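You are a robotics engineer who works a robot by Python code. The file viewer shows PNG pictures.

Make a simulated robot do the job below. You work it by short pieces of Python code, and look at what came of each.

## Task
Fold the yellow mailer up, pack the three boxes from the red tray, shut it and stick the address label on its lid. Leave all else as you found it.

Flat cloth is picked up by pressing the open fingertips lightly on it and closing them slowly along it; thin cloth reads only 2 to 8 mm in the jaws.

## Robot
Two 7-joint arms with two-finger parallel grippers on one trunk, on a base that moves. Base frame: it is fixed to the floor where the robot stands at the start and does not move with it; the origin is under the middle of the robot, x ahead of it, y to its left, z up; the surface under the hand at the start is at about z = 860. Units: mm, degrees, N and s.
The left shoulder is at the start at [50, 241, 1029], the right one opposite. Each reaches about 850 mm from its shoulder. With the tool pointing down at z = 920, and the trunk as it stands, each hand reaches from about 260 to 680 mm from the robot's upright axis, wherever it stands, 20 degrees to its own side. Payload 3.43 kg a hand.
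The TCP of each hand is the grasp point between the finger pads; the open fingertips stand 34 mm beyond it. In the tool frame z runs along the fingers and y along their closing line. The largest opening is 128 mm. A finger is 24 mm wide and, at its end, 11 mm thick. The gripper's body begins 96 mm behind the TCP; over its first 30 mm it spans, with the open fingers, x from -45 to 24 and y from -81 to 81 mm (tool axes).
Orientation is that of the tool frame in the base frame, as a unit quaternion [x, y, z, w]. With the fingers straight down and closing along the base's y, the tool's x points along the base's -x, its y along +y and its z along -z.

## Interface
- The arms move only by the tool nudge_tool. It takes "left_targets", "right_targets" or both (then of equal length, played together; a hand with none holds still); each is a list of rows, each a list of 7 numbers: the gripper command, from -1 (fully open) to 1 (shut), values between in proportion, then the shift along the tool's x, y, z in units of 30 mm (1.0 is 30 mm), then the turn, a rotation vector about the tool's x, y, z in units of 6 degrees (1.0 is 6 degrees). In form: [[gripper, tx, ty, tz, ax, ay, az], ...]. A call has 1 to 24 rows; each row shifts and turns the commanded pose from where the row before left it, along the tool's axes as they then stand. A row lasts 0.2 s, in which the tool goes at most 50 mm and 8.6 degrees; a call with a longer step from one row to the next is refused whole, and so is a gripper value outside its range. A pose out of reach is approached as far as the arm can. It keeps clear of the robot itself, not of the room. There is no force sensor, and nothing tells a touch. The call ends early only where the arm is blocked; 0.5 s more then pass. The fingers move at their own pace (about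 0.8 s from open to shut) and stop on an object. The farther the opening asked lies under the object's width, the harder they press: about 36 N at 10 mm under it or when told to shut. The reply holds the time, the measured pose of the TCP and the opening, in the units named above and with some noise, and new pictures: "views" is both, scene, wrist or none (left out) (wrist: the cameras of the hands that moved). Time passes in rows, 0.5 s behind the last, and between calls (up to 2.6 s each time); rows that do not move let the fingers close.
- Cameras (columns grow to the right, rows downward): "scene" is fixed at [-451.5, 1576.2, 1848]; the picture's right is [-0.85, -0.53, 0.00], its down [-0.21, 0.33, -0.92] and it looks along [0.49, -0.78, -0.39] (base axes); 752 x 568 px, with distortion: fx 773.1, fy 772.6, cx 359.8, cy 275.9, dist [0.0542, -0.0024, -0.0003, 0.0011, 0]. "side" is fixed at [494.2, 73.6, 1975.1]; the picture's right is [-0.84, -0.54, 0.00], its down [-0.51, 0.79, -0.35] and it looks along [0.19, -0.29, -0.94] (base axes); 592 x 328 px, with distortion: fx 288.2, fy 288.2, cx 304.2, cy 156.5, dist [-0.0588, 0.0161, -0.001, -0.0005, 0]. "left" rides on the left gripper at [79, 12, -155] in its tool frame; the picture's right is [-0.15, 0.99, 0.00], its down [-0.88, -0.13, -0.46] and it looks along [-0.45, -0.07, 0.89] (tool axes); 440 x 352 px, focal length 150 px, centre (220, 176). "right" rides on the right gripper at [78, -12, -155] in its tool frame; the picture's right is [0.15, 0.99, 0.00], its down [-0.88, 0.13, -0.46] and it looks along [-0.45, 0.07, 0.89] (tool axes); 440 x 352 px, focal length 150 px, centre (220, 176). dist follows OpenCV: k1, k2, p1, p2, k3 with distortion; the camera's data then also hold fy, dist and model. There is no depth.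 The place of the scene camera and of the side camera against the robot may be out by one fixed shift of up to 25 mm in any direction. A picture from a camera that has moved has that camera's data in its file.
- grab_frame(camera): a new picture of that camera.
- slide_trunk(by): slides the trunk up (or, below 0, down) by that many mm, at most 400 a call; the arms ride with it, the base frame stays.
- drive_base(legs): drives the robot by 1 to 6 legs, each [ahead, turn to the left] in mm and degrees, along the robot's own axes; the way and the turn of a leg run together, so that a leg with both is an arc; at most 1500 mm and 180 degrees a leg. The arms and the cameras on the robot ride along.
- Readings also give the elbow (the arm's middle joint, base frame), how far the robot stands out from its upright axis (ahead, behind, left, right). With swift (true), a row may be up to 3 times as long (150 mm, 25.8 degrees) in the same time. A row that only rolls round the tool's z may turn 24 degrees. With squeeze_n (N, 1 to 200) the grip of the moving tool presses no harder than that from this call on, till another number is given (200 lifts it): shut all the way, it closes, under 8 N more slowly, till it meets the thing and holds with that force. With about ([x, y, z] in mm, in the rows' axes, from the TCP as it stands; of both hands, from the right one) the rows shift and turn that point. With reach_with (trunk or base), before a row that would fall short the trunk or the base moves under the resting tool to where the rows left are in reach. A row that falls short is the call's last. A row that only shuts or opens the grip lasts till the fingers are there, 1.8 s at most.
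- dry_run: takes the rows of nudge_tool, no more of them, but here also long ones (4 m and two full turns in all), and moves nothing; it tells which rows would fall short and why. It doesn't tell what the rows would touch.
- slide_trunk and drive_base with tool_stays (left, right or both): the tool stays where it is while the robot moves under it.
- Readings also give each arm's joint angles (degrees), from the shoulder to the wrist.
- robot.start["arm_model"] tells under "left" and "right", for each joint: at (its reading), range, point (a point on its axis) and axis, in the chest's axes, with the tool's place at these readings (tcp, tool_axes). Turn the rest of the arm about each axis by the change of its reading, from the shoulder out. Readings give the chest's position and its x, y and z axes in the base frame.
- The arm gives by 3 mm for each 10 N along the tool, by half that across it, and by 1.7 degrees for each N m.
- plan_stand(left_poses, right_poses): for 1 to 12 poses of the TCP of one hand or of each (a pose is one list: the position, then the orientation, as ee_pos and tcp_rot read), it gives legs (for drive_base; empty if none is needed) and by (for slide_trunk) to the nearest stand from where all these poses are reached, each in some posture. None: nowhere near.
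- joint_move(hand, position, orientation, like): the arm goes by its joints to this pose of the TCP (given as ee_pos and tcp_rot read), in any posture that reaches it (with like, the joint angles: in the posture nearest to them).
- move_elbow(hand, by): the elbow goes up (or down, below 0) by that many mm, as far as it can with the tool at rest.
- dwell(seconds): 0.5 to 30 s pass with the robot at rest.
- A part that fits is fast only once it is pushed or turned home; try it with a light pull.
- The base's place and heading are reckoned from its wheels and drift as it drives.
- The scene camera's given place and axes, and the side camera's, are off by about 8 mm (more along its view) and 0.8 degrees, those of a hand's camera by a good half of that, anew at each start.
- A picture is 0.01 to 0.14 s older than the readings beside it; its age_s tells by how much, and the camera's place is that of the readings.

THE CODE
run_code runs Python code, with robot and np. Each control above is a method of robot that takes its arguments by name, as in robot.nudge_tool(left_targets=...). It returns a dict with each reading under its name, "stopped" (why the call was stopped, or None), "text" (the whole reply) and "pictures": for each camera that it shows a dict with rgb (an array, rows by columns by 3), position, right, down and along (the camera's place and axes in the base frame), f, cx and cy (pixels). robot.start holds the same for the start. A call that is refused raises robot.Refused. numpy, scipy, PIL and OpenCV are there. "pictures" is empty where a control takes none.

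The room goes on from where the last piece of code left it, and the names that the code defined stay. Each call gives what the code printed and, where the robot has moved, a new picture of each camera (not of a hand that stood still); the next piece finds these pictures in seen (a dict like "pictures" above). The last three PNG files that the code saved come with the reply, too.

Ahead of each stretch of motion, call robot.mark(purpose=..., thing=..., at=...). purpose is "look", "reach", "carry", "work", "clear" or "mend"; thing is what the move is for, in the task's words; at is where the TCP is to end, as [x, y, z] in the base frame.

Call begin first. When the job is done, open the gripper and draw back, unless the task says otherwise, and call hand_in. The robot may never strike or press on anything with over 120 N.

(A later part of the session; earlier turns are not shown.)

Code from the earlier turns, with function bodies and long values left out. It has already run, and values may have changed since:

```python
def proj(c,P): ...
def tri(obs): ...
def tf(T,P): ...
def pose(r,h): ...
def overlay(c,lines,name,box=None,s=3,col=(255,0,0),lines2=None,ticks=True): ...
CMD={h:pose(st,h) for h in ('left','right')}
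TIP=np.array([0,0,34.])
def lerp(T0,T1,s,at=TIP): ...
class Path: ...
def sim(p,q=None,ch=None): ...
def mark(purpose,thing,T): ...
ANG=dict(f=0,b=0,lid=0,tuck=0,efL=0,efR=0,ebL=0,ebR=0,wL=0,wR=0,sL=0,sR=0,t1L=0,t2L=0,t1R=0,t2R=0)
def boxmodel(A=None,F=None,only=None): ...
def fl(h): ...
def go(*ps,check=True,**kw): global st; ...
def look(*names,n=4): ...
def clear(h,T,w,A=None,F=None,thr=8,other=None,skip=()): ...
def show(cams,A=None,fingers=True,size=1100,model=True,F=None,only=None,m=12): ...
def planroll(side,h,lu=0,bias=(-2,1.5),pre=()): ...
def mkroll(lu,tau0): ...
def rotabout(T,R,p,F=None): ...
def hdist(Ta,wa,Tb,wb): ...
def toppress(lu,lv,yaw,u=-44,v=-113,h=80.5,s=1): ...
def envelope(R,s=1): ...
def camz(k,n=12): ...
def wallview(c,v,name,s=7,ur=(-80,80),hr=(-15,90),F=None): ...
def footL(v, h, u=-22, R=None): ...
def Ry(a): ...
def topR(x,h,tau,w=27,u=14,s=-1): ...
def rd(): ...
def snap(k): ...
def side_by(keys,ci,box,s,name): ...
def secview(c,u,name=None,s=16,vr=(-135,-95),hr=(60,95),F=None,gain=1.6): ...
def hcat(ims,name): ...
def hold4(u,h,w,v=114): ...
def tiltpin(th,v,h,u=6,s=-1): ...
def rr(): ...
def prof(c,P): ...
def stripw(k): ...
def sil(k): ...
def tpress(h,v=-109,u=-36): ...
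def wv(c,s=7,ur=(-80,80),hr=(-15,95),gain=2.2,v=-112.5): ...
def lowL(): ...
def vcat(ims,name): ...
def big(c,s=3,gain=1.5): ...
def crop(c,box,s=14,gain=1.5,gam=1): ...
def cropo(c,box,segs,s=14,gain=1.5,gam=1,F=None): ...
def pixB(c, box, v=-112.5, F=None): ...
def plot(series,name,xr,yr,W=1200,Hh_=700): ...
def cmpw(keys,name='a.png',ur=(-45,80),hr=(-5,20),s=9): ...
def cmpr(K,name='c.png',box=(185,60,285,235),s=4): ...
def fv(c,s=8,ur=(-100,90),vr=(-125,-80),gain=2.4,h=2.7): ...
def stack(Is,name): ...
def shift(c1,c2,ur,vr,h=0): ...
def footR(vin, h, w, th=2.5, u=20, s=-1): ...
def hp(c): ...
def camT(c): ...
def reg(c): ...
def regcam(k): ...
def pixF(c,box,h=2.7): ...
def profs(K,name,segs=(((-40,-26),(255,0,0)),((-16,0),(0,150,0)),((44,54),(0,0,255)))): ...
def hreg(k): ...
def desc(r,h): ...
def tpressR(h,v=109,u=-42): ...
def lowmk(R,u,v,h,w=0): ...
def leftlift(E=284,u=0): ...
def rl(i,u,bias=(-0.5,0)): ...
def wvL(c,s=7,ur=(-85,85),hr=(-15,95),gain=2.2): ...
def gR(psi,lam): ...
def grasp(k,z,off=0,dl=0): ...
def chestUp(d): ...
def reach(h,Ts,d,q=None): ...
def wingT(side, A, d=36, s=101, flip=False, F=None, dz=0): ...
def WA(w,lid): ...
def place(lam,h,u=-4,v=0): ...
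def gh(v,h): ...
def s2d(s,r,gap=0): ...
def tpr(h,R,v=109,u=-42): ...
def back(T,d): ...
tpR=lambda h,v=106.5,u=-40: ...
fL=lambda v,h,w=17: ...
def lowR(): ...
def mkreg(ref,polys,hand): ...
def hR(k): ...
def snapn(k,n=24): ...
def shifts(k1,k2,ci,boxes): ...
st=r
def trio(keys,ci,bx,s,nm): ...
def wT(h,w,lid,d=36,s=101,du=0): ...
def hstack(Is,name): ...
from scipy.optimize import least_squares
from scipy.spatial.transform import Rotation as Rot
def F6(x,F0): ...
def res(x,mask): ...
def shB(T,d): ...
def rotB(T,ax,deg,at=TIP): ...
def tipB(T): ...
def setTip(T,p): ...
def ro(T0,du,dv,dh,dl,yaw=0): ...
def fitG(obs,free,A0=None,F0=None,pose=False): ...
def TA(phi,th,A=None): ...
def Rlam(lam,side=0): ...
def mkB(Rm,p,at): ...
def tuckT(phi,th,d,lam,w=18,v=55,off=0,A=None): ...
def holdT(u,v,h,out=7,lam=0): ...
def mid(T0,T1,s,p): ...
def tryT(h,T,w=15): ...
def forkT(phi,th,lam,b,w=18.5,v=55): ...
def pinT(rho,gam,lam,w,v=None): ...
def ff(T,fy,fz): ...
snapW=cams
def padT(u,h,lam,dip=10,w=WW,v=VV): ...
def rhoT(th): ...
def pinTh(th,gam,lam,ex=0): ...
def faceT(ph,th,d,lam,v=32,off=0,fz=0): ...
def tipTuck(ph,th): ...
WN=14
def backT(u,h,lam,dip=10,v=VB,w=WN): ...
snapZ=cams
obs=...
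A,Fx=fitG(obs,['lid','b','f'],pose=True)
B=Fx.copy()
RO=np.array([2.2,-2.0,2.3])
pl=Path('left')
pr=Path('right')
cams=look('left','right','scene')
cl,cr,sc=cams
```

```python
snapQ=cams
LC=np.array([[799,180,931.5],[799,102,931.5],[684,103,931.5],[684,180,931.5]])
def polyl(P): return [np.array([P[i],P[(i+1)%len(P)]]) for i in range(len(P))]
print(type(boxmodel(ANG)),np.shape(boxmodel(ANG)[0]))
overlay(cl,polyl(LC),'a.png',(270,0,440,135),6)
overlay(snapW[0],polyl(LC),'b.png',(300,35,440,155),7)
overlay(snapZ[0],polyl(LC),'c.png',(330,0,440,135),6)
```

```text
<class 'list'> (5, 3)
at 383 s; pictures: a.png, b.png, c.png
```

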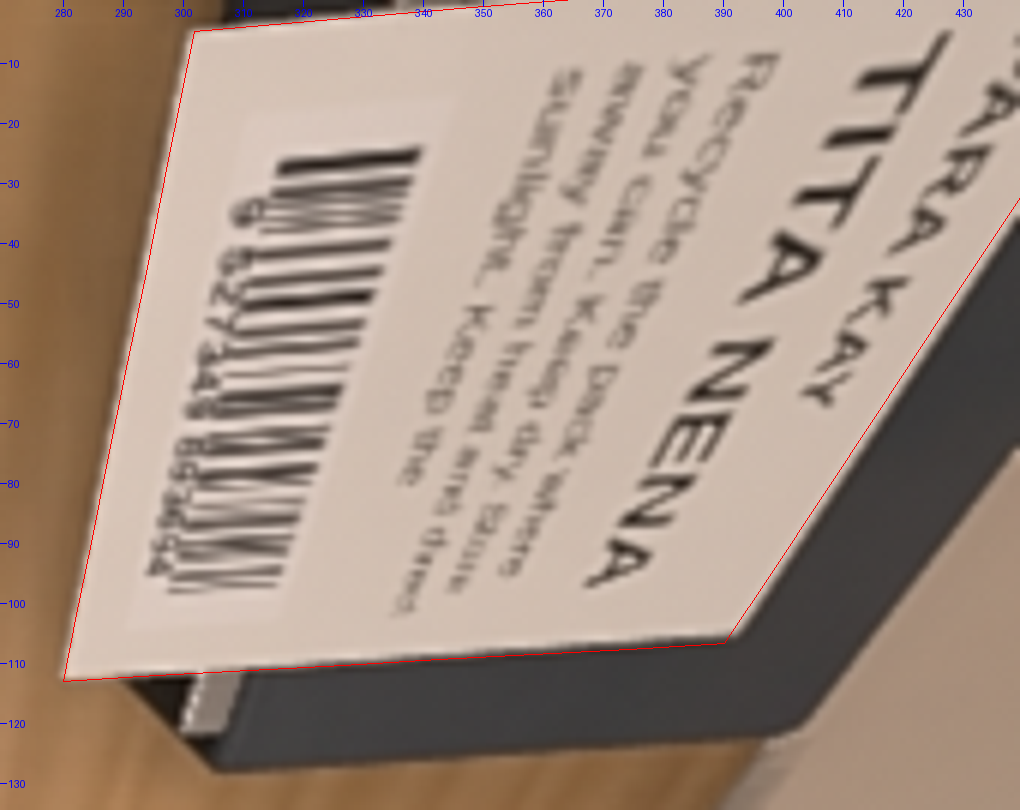

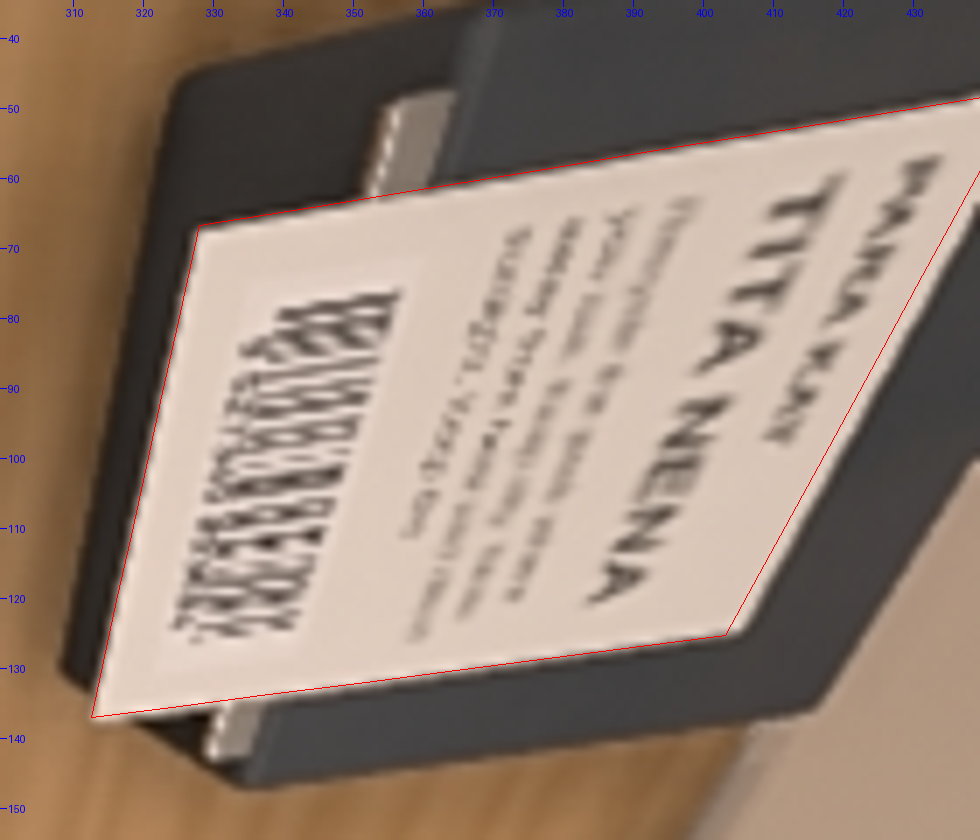

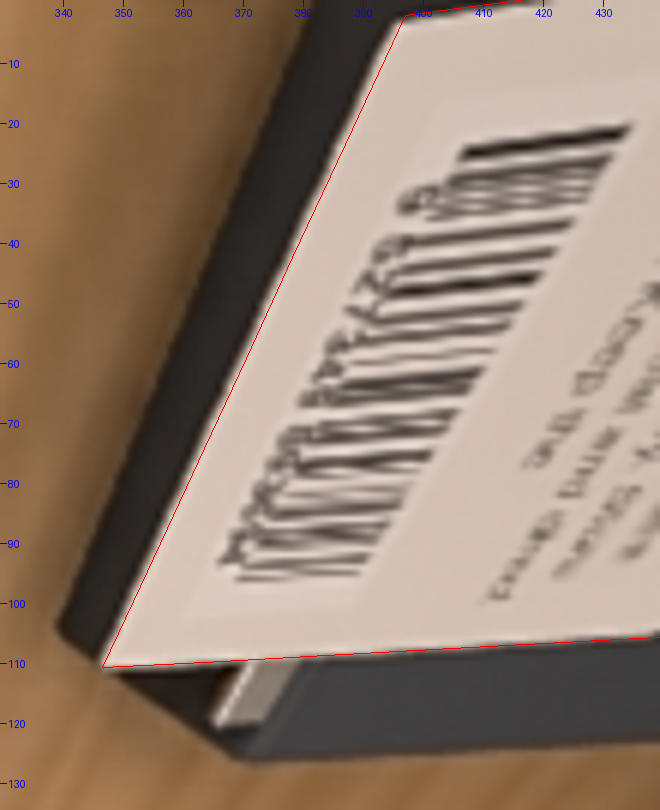

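```python
cW,cZ=snapW[0],snapZ[0]
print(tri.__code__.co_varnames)
def tri2(obs):
    s=least_squares(lambda p:np.concatenate([proj(c,p).ravel()-np.array(q) for c,q in obs]),np.array([700,140,930.]));return np.round(s.x,1),np.round(s.fun,1)
print(tri2([(cl,(301.7,4.7)),(cW,(327.6,67.3)),(cZ,(395.7,3.7)),(sc,(273.5,328.5))]))
print(tri2([(cl,(280,113)),(cW,(312.3,137.5)),(cZ,(346.6,111)),(sc,(291.5,317))]))
print(tri2([(cl,(392.3,105.5)),(cW,(405,125)),(sc,(258,307))]))
print(tri2([(cl,(299,122)),(cW,(328.7,143)),(cZ,(365,121))]))
def FB(yaw,p):
    F=np.eye(4);F[:3,:3]=Rot.from_euler('z',yaw,degrees=True).as_matrix();F[:3,3]=p;return F
def labelHand(Fl,tilt,chi,depth=14,dy=0):
    # Fl: frame at the label's near-edge centre, x along the label; tilt: nose down about the label's short axis
    Rm=Rot.from_euler('y',tilt,degrees=True).as_matrix()@Rot.from_euler('z',chi,degrees=True).as_matrix()@Rlam(90)
    p=np.array([depth,dy,0.])
    T=np.eye(4);T[:3,:3]=Rm;T[:3,3]=p-Rm@TIP;return Fl@T
FL0=FB(0,[684,141.3,931.5])
yawB=np.degrees(np.arctan2(B[1,0],B[0,0]))
for chi in [0,-10,-20,-30,-40]:
    Tp=labelHand(FL0,12,chi)
    Fp=B@FB(0,[-56,0,80+21]);Tq=labelHand(Fp,12,chi)
    print(chi,clear('left',Tp,28,thr=25),clear('left',back(Tp,25),28,thr=25),clear('left',Tq,2,thr=9))
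    print('  ',reach('left',[lerp(CMD['left'],Tp,s) for s in np.linspace(.2,1,5)]+[lerp(Tp,Tq,s) for s in (.33,.66,1)],0)[0][4:])
```

```text
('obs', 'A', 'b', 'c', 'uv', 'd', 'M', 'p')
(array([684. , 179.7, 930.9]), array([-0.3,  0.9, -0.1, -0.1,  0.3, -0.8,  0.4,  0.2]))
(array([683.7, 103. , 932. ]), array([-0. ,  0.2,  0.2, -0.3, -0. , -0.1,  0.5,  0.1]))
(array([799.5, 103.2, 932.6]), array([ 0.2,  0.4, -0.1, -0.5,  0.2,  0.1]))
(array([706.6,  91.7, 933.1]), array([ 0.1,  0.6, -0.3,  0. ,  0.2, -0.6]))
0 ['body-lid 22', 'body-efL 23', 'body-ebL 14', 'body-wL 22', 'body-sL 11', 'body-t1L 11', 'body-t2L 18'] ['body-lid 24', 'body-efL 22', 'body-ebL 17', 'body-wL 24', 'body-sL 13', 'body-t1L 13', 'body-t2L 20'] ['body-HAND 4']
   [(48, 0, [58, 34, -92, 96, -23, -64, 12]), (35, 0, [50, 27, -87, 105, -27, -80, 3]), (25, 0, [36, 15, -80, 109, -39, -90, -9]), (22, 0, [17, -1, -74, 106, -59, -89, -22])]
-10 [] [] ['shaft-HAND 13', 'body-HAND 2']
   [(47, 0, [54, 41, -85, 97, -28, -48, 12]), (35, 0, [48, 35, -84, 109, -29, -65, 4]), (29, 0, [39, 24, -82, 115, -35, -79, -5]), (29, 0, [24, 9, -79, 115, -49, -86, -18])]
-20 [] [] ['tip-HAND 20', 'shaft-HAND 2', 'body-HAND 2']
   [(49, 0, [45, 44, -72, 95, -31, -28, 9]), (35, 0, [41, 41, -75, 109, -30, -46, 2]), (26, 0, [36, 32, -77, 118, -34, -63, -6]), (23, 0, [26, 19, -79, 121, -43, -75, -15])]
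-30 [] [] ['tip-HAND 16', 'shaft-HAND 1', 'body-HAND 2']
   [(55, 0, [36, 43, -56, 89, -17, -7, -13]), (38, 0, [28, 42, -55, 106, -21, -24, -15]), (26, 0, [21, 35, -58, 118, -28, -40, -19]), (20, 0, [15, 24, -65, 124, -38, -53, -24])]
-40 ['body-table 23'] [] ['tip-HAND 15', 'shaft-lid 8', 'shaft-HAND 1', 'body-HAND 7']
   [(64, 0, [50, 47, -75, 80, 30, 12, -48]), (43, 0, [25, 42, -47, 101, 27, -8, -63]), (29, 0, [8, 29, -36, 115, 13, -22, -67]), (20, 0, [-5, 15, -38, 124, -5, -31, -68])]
at 383 s; pictures: none, as the robot has not moved
```

```python
TILT=12;CHI=-15
FL0=FB(0,[683.9,141.3,931.5])
G0=labelHand(FL0,TILT,CHI,depth=14)
Gpre=back(G0,30);Gpre=G0.copy();Gpre[:3,3]+=np.array([-30,6,2.])
print(np.round(tf(Gpre,TIP),1))
def setTipW(T,p):
    T=T.copy();T[:3,3]+=np.array(p,float)-tf(T,TIP).ravel();return T
L0=CMD['left'];R0_=CMD['right']
pl=Path('left').to(shB(L0,(11,0,3)),0,n=1).via([setTipW(lerp(L0,Gpre,.12),(632,58,962)),setTipW(lerp(L0,Gpre,.45),(645,118,968)),setTipW(lerp(L0,Gpre,.8),(658,146,948)),Gpre],w=28,n=11)
def pressT(u,v,h,side=10,lam=0): return mkB(Rlam(lam,side),np.array([u,v,h])+RO,(0,0,34))
W0=pressT(38,-72,122)
pr=Path('right').to(shB(R0_,(-10,0,3)),WN,n=1).via([mid(R0_,W0,.1,(-100,52,104)),mid(R0_,W0,.5,(-45,-10,126)),W0],w=0,n=9).wait(2)
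print(len(pl.P),len(pr.P))
for (a,wa),(b,wb) in zip(pl.P,pr.P):
    print(np.round(tf(a,TIP).ravel()),np.round(tipB(b)),round(hdist(a,wa,b,wb)),[x for x in clear('left',a,wa,thr=14) if 'HAND' not in x],[x for x in clear('right',b,wb,thr=9) if 'HAND' not in x])
sim(pl);sim(pr)
```

```text
[667.9 147.3 933.5]
13 12
[627.  40. 929.] [-102.   65.   70.] 75 ['tip-b 10', 'tip-lid 10'] ['tip-f 7']
[630.  53. 950.] [-99.  55.  93.] 73 [] []
[634.  67. 960.] [-88.  39. 107.] 83 [] []
[637.  82. 964.] [-72.  21. 115.] 90 [] []
[640.  96. 966.] [-56.   3. 120.] 95 [] []
[644. 109. 965.] [-38. -13. 124.] 108 [] []
[647. 120. 964.] [-19. -29. 125.] 133 [] []
[650. 128. 960.] [  1. -44. 125.] 154 [] []
[653. 135. 956.] [ 20. -59. 125.] 181 [] []
[656. 141. 951.] [ 40. -74. 124.] 210 [] []
[660. 145. 945.] [ 40. -74. 124.] 223 [] []
[664. 147. 940.] [ 40. -74. 124.] 235 [] []
[(33, 0), (40, 0), (41, 0), (40, 0), (38, 0), (37, 0), (37, 0), (38, 0), (35, 0), (34, 0), (34, 0), (37, 0), (41, 0)] [ 60.  47. -96. 103. -32. -46.  22.]
[(39, 0), (39, 0), (40, 0), (39, 0), (37, 0), (36, 0), (35, 0), (34, 0), (33, 0), (32, 0), (32, 0), (32, 0)] [ 96.  25. -95.  71. -76.  83. -50.]
at 383 s; pictures: none, as the robot has not moved
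```

```python
mark('reach','address label',Gpre)
r=go(pl,pr)
cams=look('left','right','scene')
cl,cr,sc=cams
overlay(cl,polyl(LC),'a.png',(150,100,290,230),7,lines2=fl('left'))
overlay(cr,boxmodel(ANG),'b.png',(120,20,340,230),4.5)
overlay(sc,boxmodel(ANG)+polyl(LC),'c.png',(220,270,430,375),5)
```

```text
13 rows: every row is in reach
t 386.2 stopped None chest [29.6, -0.2, 1220.1] [33.8, 1.8, 0.1]
left tipB [150.  174.3  73.9] err(B) [3.  1.3 0.1] rot [-0.  -0.1  0.2] w 31.1 q [72, 45, -112, 103, -32, -51, 32]
right tipB [ 40.3 -72.3 121.4] err(B) [ 0.1  1.7 -2.9] rot [ 0.1  0.1 -0.1] w 0.0 q [96, 25, -95, 72, -76, 83, -49]
at 386 s; pictures: scene, right, left, side, a.png, b.png, c.png
```

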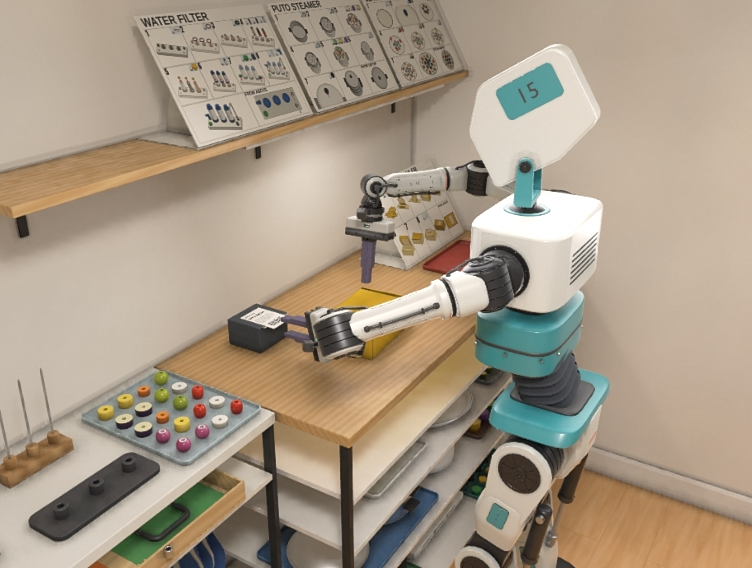

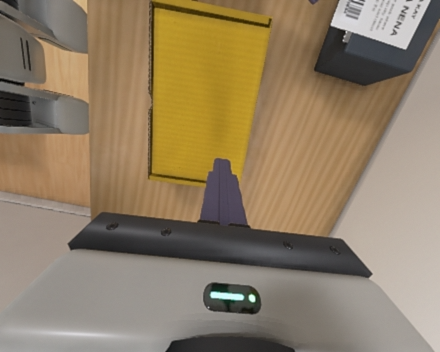

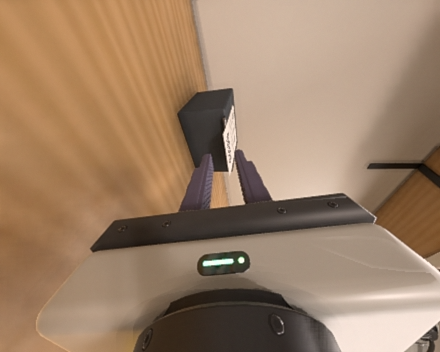

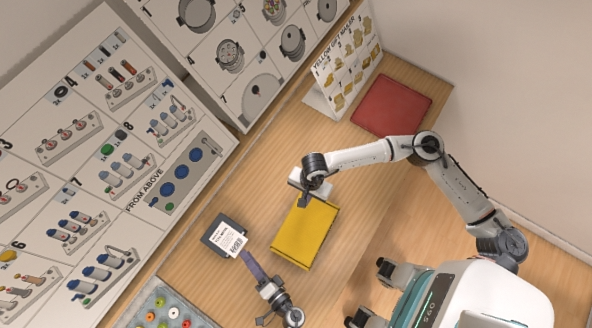

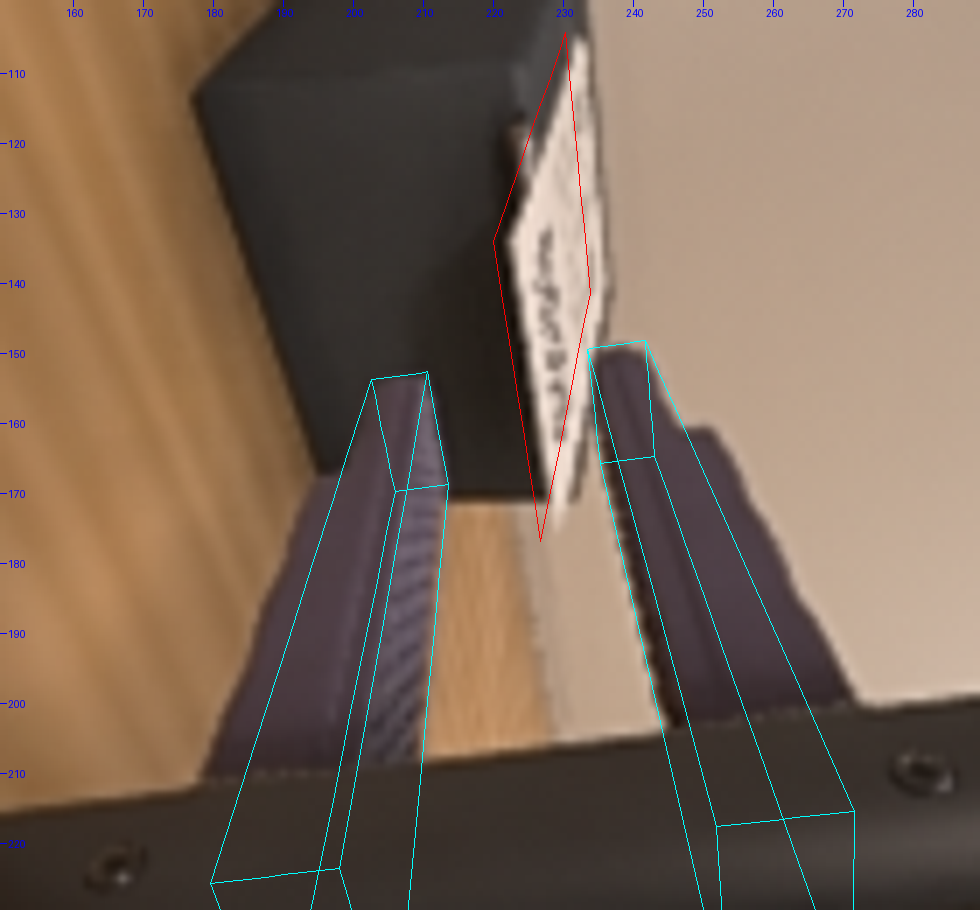

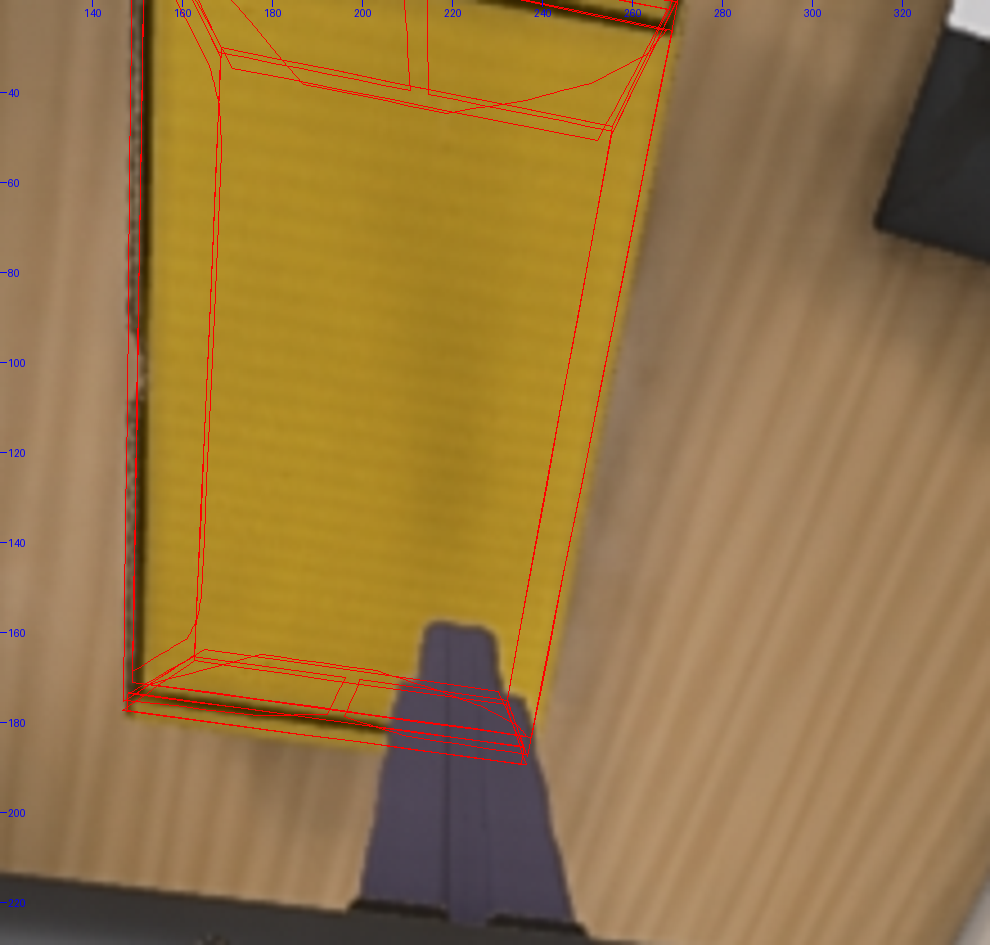

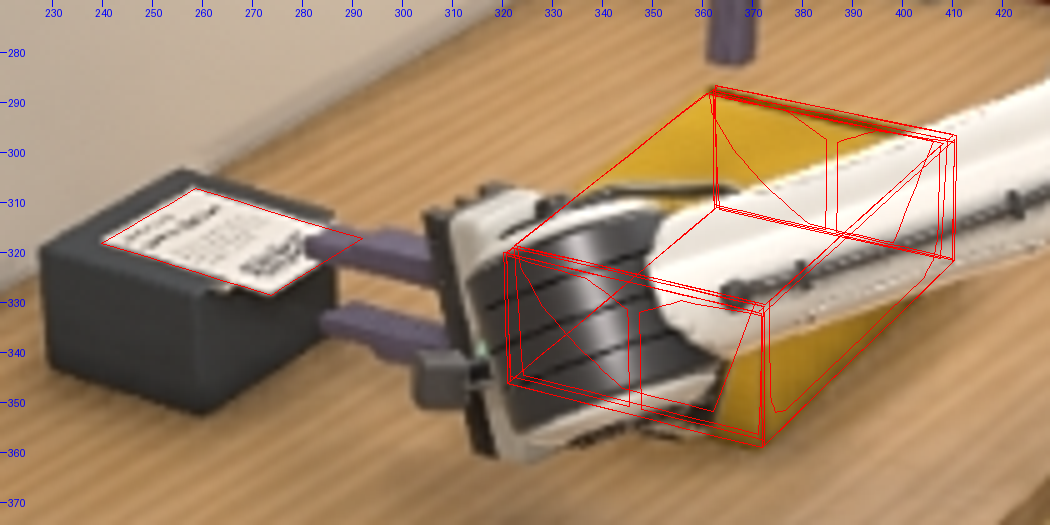

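```python
LO=np.array([-2.7,-1.5,0.])
FL0=FB(0,[683.9,141.3,933.6])
G0=labelHand(FL0,TILT,CHI,depth=14.5);G0c=G0.copy();G0c[:3,3]+=LO
print(np.round(tf(G0c,TIP),1))
Gm=lerp(CMD['left'],G0c,.6)
pl=Path('left').to(Gm,28,n=1).to(G0c,28,n=1).wait(1).wait(1,0)
mark('reach','address label',G0c)
r=go(pl,squeeze_n=200)
cams=look('left','right','scene')
cl,cr,sc=cams
overlay(cl,[],'a.png',(160,90,290,220),7,lines2=fl('left'))
overlay(cr,[],'b.png',(290,0,440,110),6)
overlay(sc,[],'c.png',(220,290,340,365),8)
```

```text
[695.7 139.8 933.6]
4 rows: every row is in reach
t 387.8 stopped None chest [27.7, 0.9, 1220.4] [33.8, 1.8, 0.1]
left tipB [175.9 163.   80. ] err(B) [ 1.7 -0.1  5.6] rot [-0.8  0.   0.2] w 0.0 q [72, 42, -110, 97, -32, -48, 32]
right tipB [ 39.8 -72.1 121.8] err(B) [-0.4  1.8 -2.5] rot [ 0.1  0.1 -0.1] w 0.0 q [96, 25, -95, 72, -76, 83, -49]
at 388 s; pictures: scene, left, side, a.png, b.png, c.png
```

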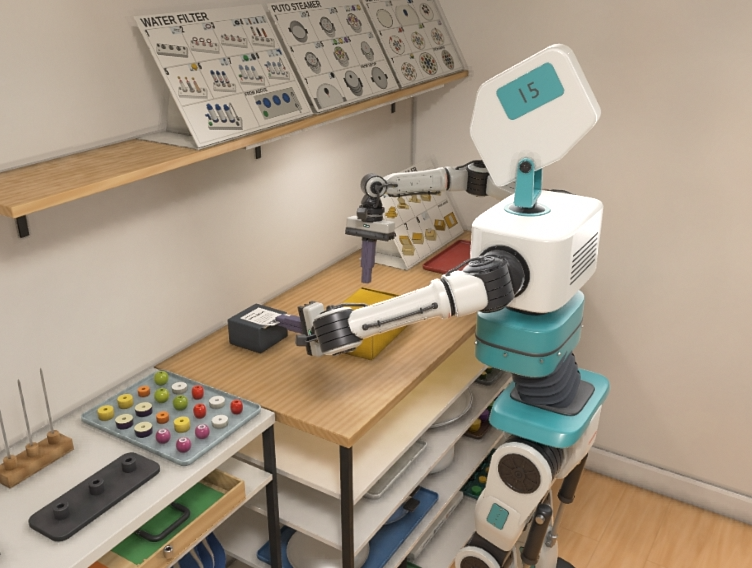

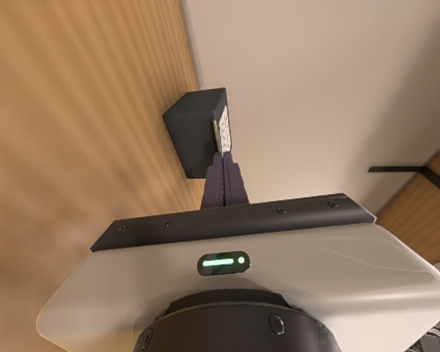

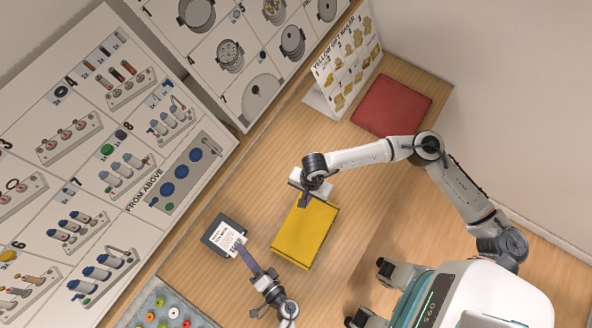

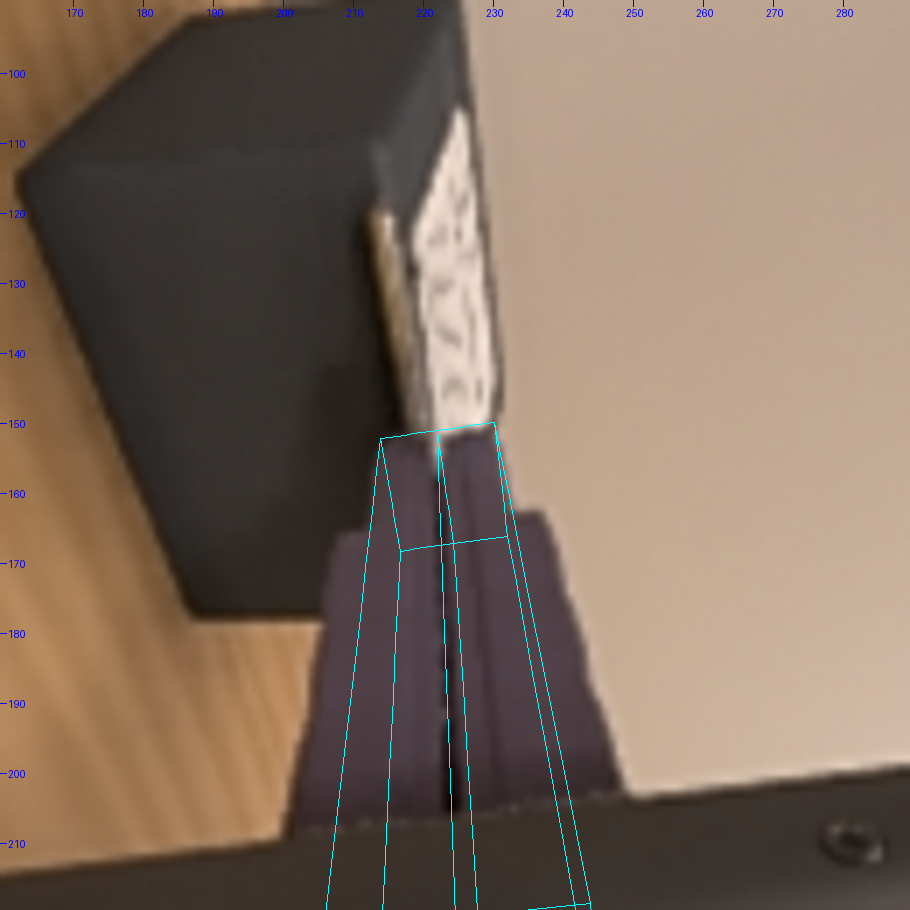

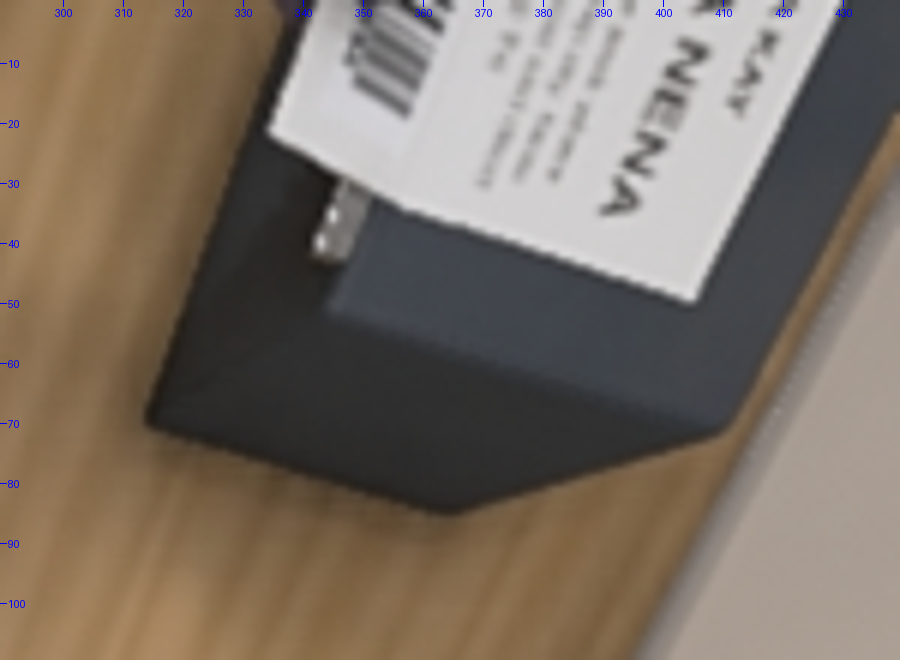

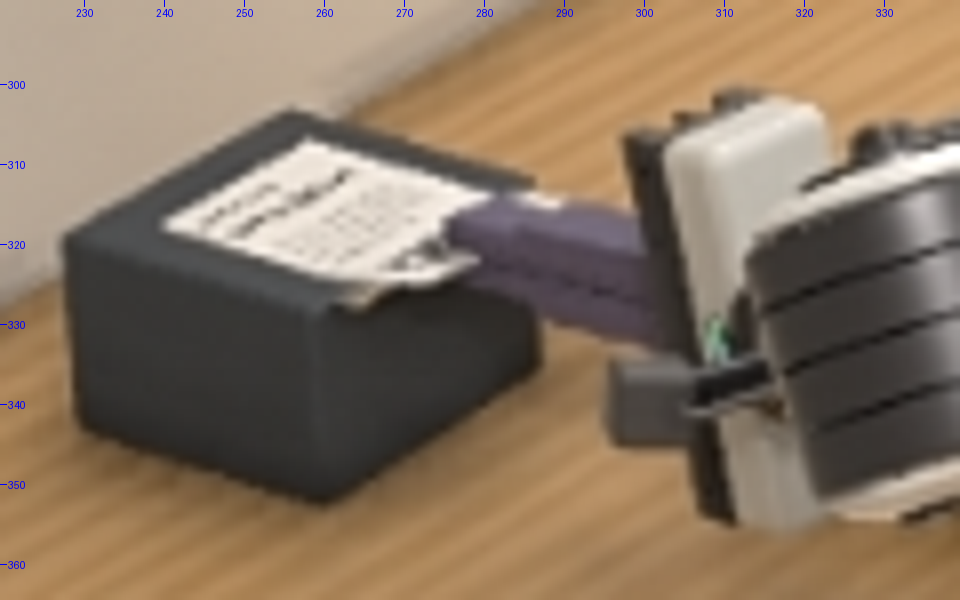

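```python
def shW(T,d):
    T=T.copy();T[:3,3]+=np.array(d,float);return T
pl=Path('left')
for dx,dz in [(0,8),(2.5,20),(7,34),(11,50),(8,66)]: pl.to(shW(G0c,(dx,0,dz)),0,n=1)
mark('carry','address label',pl.P[-1][0])
r=go(pl)
cams=look('left','right','scene')
cl,cr,sc=cams
overlay(cl,[],'a.png',(140,80,290,220),6.5,lines2=fl('left'))
overlay(cr,[],'b.png',(290,0,440,110),6)
overlay(sc,[],'c.png',(220,275,340,365),8)
```

```text
5 rows: every row is in reach
t 389.3 stopped None chest [28.6, -0.2, 1219.4] [33.8, 1.8, 0.1]
left tipB [184.5 163.  139.6] err(B) [ 2.5  0.6 -0.2] rot [0.2 0.  0.3] w 0.0 q [82, 44, -110, 104, -19, -47, 24]
right tipB [ 40.4 -72.4 121.5] err(B) [ 0.3  1.6 -2.8] rot [ 0.1  0.1 -0.1] w 0.0 q [96, 25, -95, 72, -76, 83, -49]
at 389 s; pictures: scene, left, side, a.png, b.png, c.png
```

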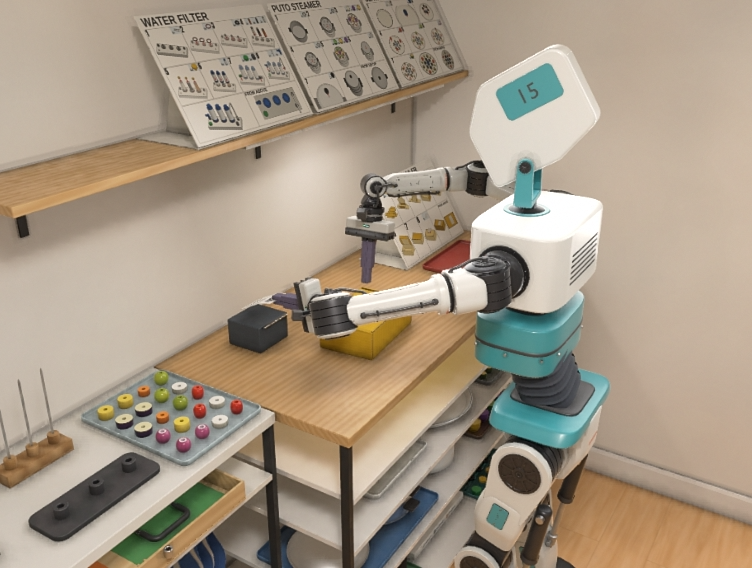

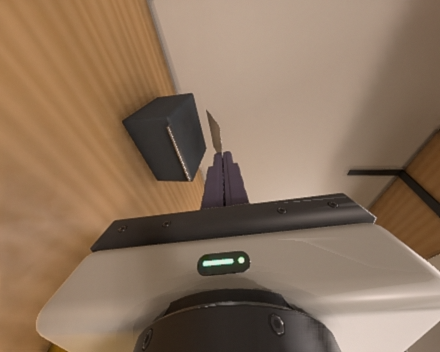

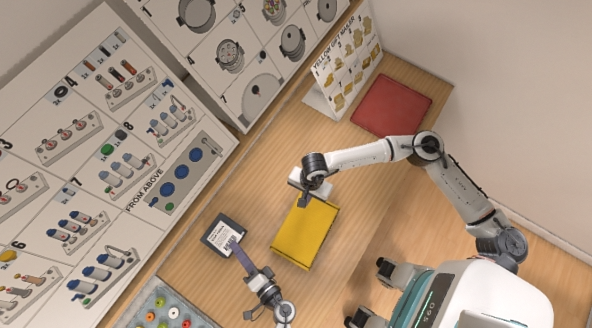

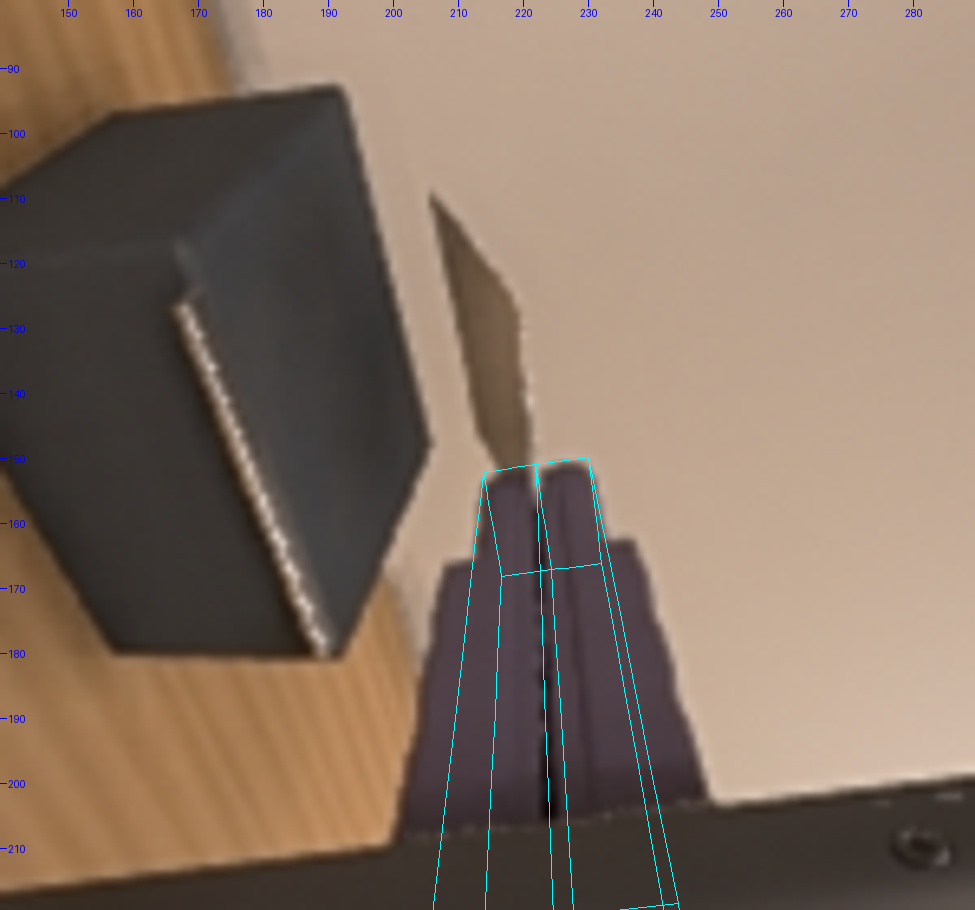

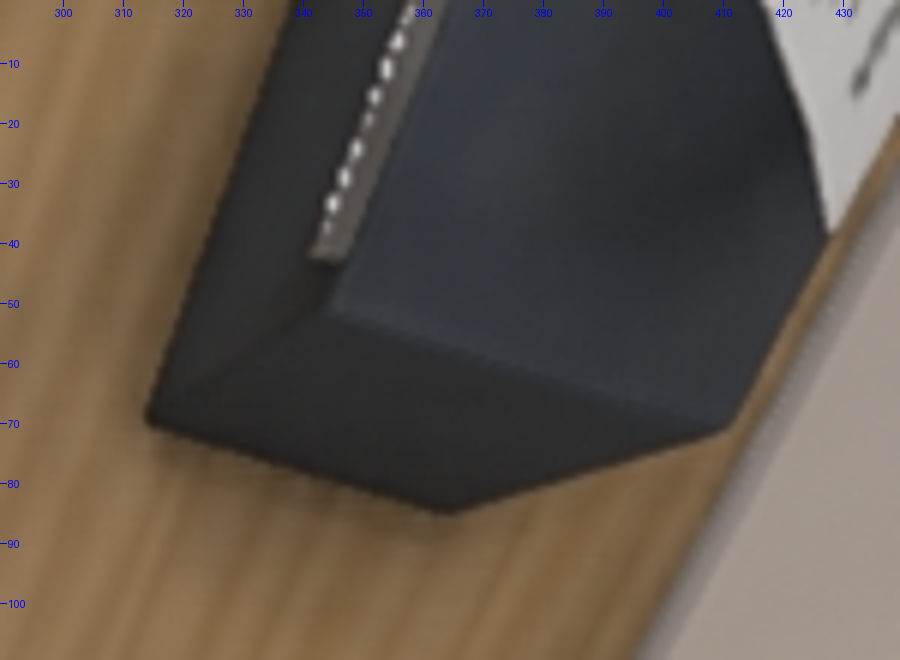

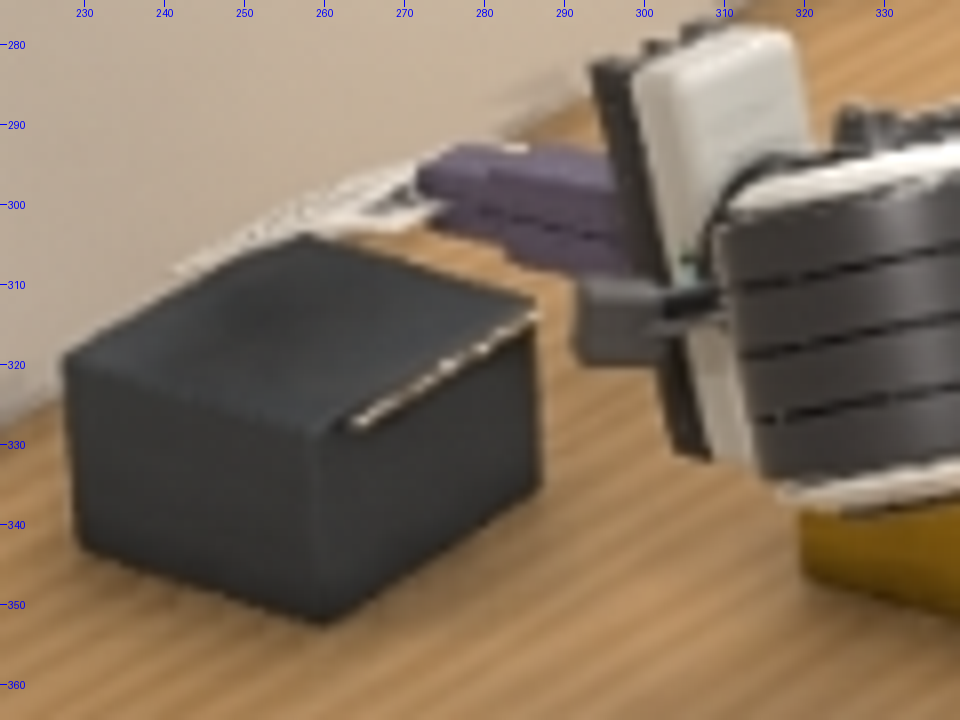

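```python
Tl=pose(st,'left')
T_hl=np.linalg.inv(labelHand(np.eye(4),0,CHI,depth=14.5))   # label near-edge frame in tool frame
LL,LW=115.5,77
def labelPts(T,d1,d2,dx=0,dy=0,yaw=0,n=3):
    F=T@T_hl@FB(yaw,[dx,dy,0]);pts=[np.zeros(3)];a=0
    for d in (0,d1,d2):
        a+=np.radians(d);pts.append(pts[-1]+LL/3*np.array([np.cos(a),0,-np.sin(a)]))
    pts=np.array(pts);return tf(F,pts+[0,LW/2,0]),tf(F,pts-[0,LW/2,0])
ob=[(cl,0,3,(205.7,109.3)),(cl,1,3,(213,146.5)),(cl,0,1,(219,126.5)),(cr,1,3,(427.5,39)),(sc,0,3,(241,308.7)),(sc,1,0,(286,293))]
def rs(x):
    P=labelPts(Tl,*x);return np.concatenate([proj(c,P[s][i]).ravel()-np.array(q) for c,s,i,q in ob]+[np.array(x[2:])*.3])
s=least_squares(rs,[10,4,0,0,0]);print(np.round(s.x,1),np.round(s.fun,1));LX=s.x
Pl,Pr=labelPts(Tl,*LX);print(np.round(Pl,1),np.round(Pr,1),tf(Tl,TIP))
Ls_=[Pl,Pr]+[np.array([a,b]) for a,b in zip(Pl,Pr)]
overlay(cl,Ls_,'a.png',(180,95,250,175),10)
overlay(cr,Ls_,'b.png',(380,0,440,60),12)
overlay(look('side')[0],Ls_,'c.png',(195,205,265,275),12)
```

```text
[-3.9 42.3  2.8 -2.   1.5] [-1.   0.2 -0.3  1.5 -0.4 -0.9  0.8 -0.  -0.4  0.6  1.9 -0.9  0.8 -0.6  0.4]
[[ 693.8  177.1 1002.1]
 [ 731.4  178.1  994. ]
 [ 769.5  179.1  988.6]
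 [ 794.   180.   958.9]] [[ 695.6  100.1 1001.3]
 [ 733.3  101.1  993.2]
 [ 771.4  102.1  987.7]
 [ 795.9  103.   958. ]] [706.1  140.61 999.26]
at 389 s; pictures: a.png, b.png, c.png
```

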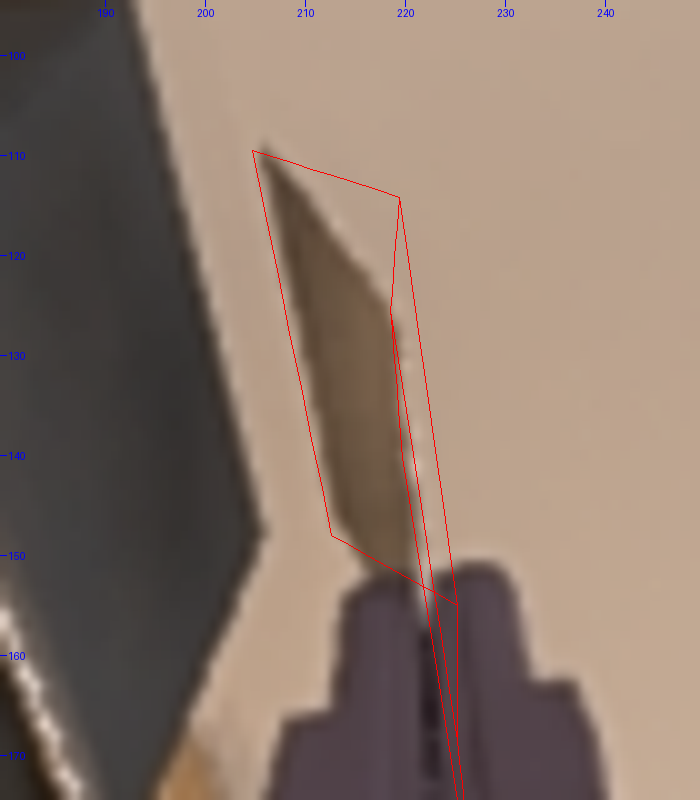

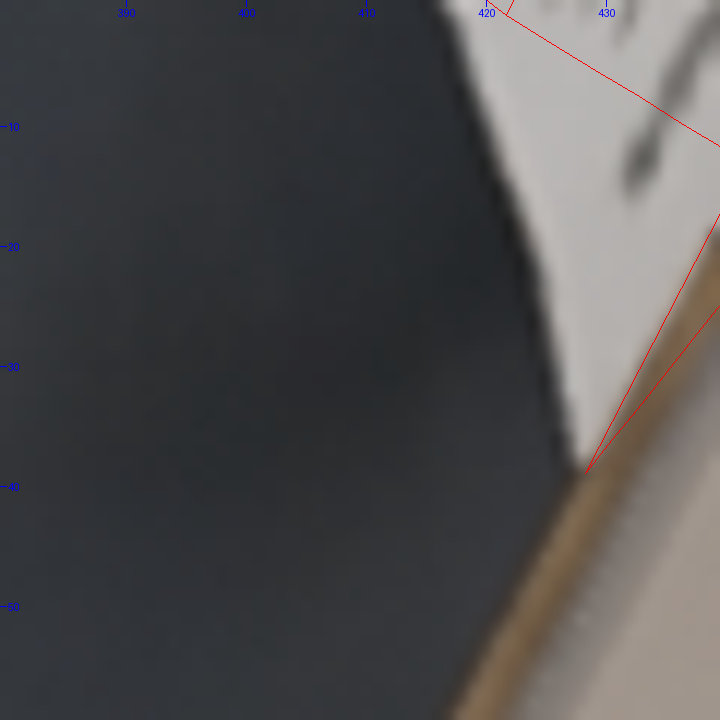

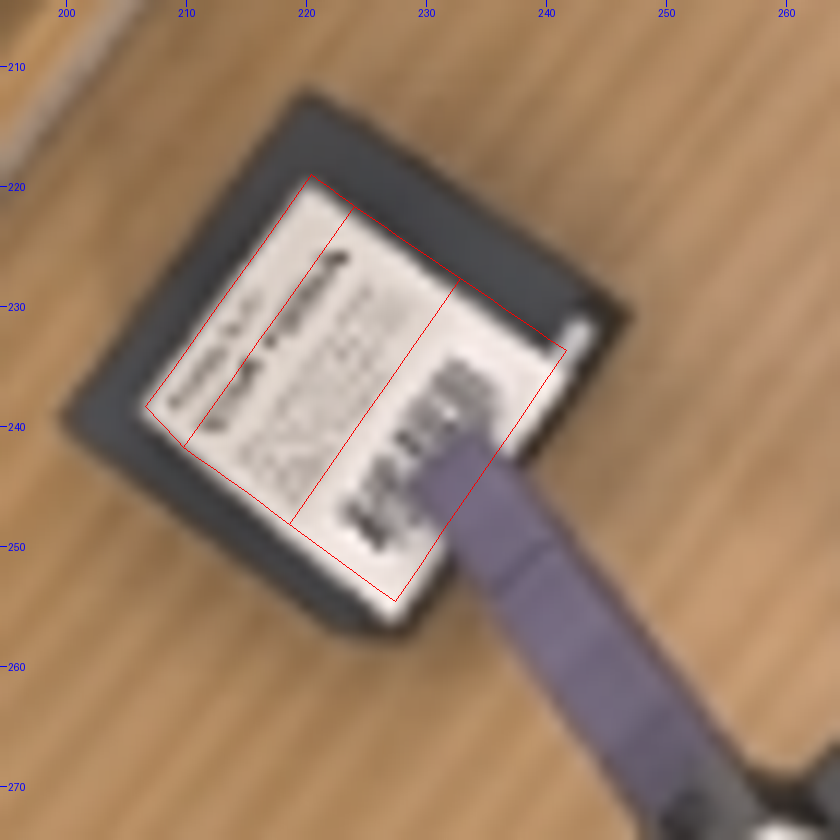

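```python
def layT(u,H,v=0,yaw=0,tilt=TILT):
    T=labelHand(B@FB(yaw,[0,0,0]),tilt,CHI,depth=14.5)
    return shW(setTip(T,(u,v,79.3+H)),LO)
H0_=layT(-29,53)
L0=CMD['left']
pl=Path('left').via([mid(L0,H0_,.45,(85,95,142)),H0_],w=0,n=9)
print([round(hdist(a,0,CMD['right'],0)) for a,_ in pl.P],[clear('left',a,0,thr=12) for a,_ in pl.P])
sim(pl)
mark('carry','address label',H0_)
r=go(pl)
cams=look('left','right','scene','side')
cl,cr,sc,cs=cams
tgt=tf(B,np.array([[59.7,38.5,79.5],[59.7,-38.5,79.5],[-55.7,-38.5,79.5],[-55.7,38.5,79.5]]))
overlay(cl,boxmodel(ANG)+polyl(tgt),'a.png',(100,60,270,240),5,lines2=fl('left'))
overlay(cr,boxmodel(ANG),'b.png',(120,0,300,200),5,lines2=polyl(tgt))
overlay(sc,boxmodel(ANG),'c.png',(305,265,435,365),7,lines2=polyl(tgt))
```

```text
[188, 173, 159, 148, 136, 118, 101, 87, 80, 80] [[], [], [], [], [], [], [], [], [], []]
[(36, 0), (32, 0), (29, 0), (26, 0), (24, 0), (22, 0), (22, 0), (22, 0), (19, 0), (15, 0)] [  56.   13. -100.  121.  -26. -100.    3.]
10 rows: every row is in reach
t 391.8 stopped None chest [27.0, -0.6, 1217.0] [33.8, 1.8, 0.1]
left tipB [-30.5   2.  132.6] err(B) [1.4 3.3 0.4] rot [ 0.2 -0.1  0.2] w 0.0 q [68, 11, -110, 121, -16, -104, 14]
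right tipB [ 40.3 -72.1 121.3] err(B) [ 0.1  1.9 -3. ] rot [ 0.1  0.1 -0.1] w 0.0 q [96, 25, -95, 72, -76, 83, -49]
at 392 s; pictures: scene, left, side, a.png, b.png, c.png
```

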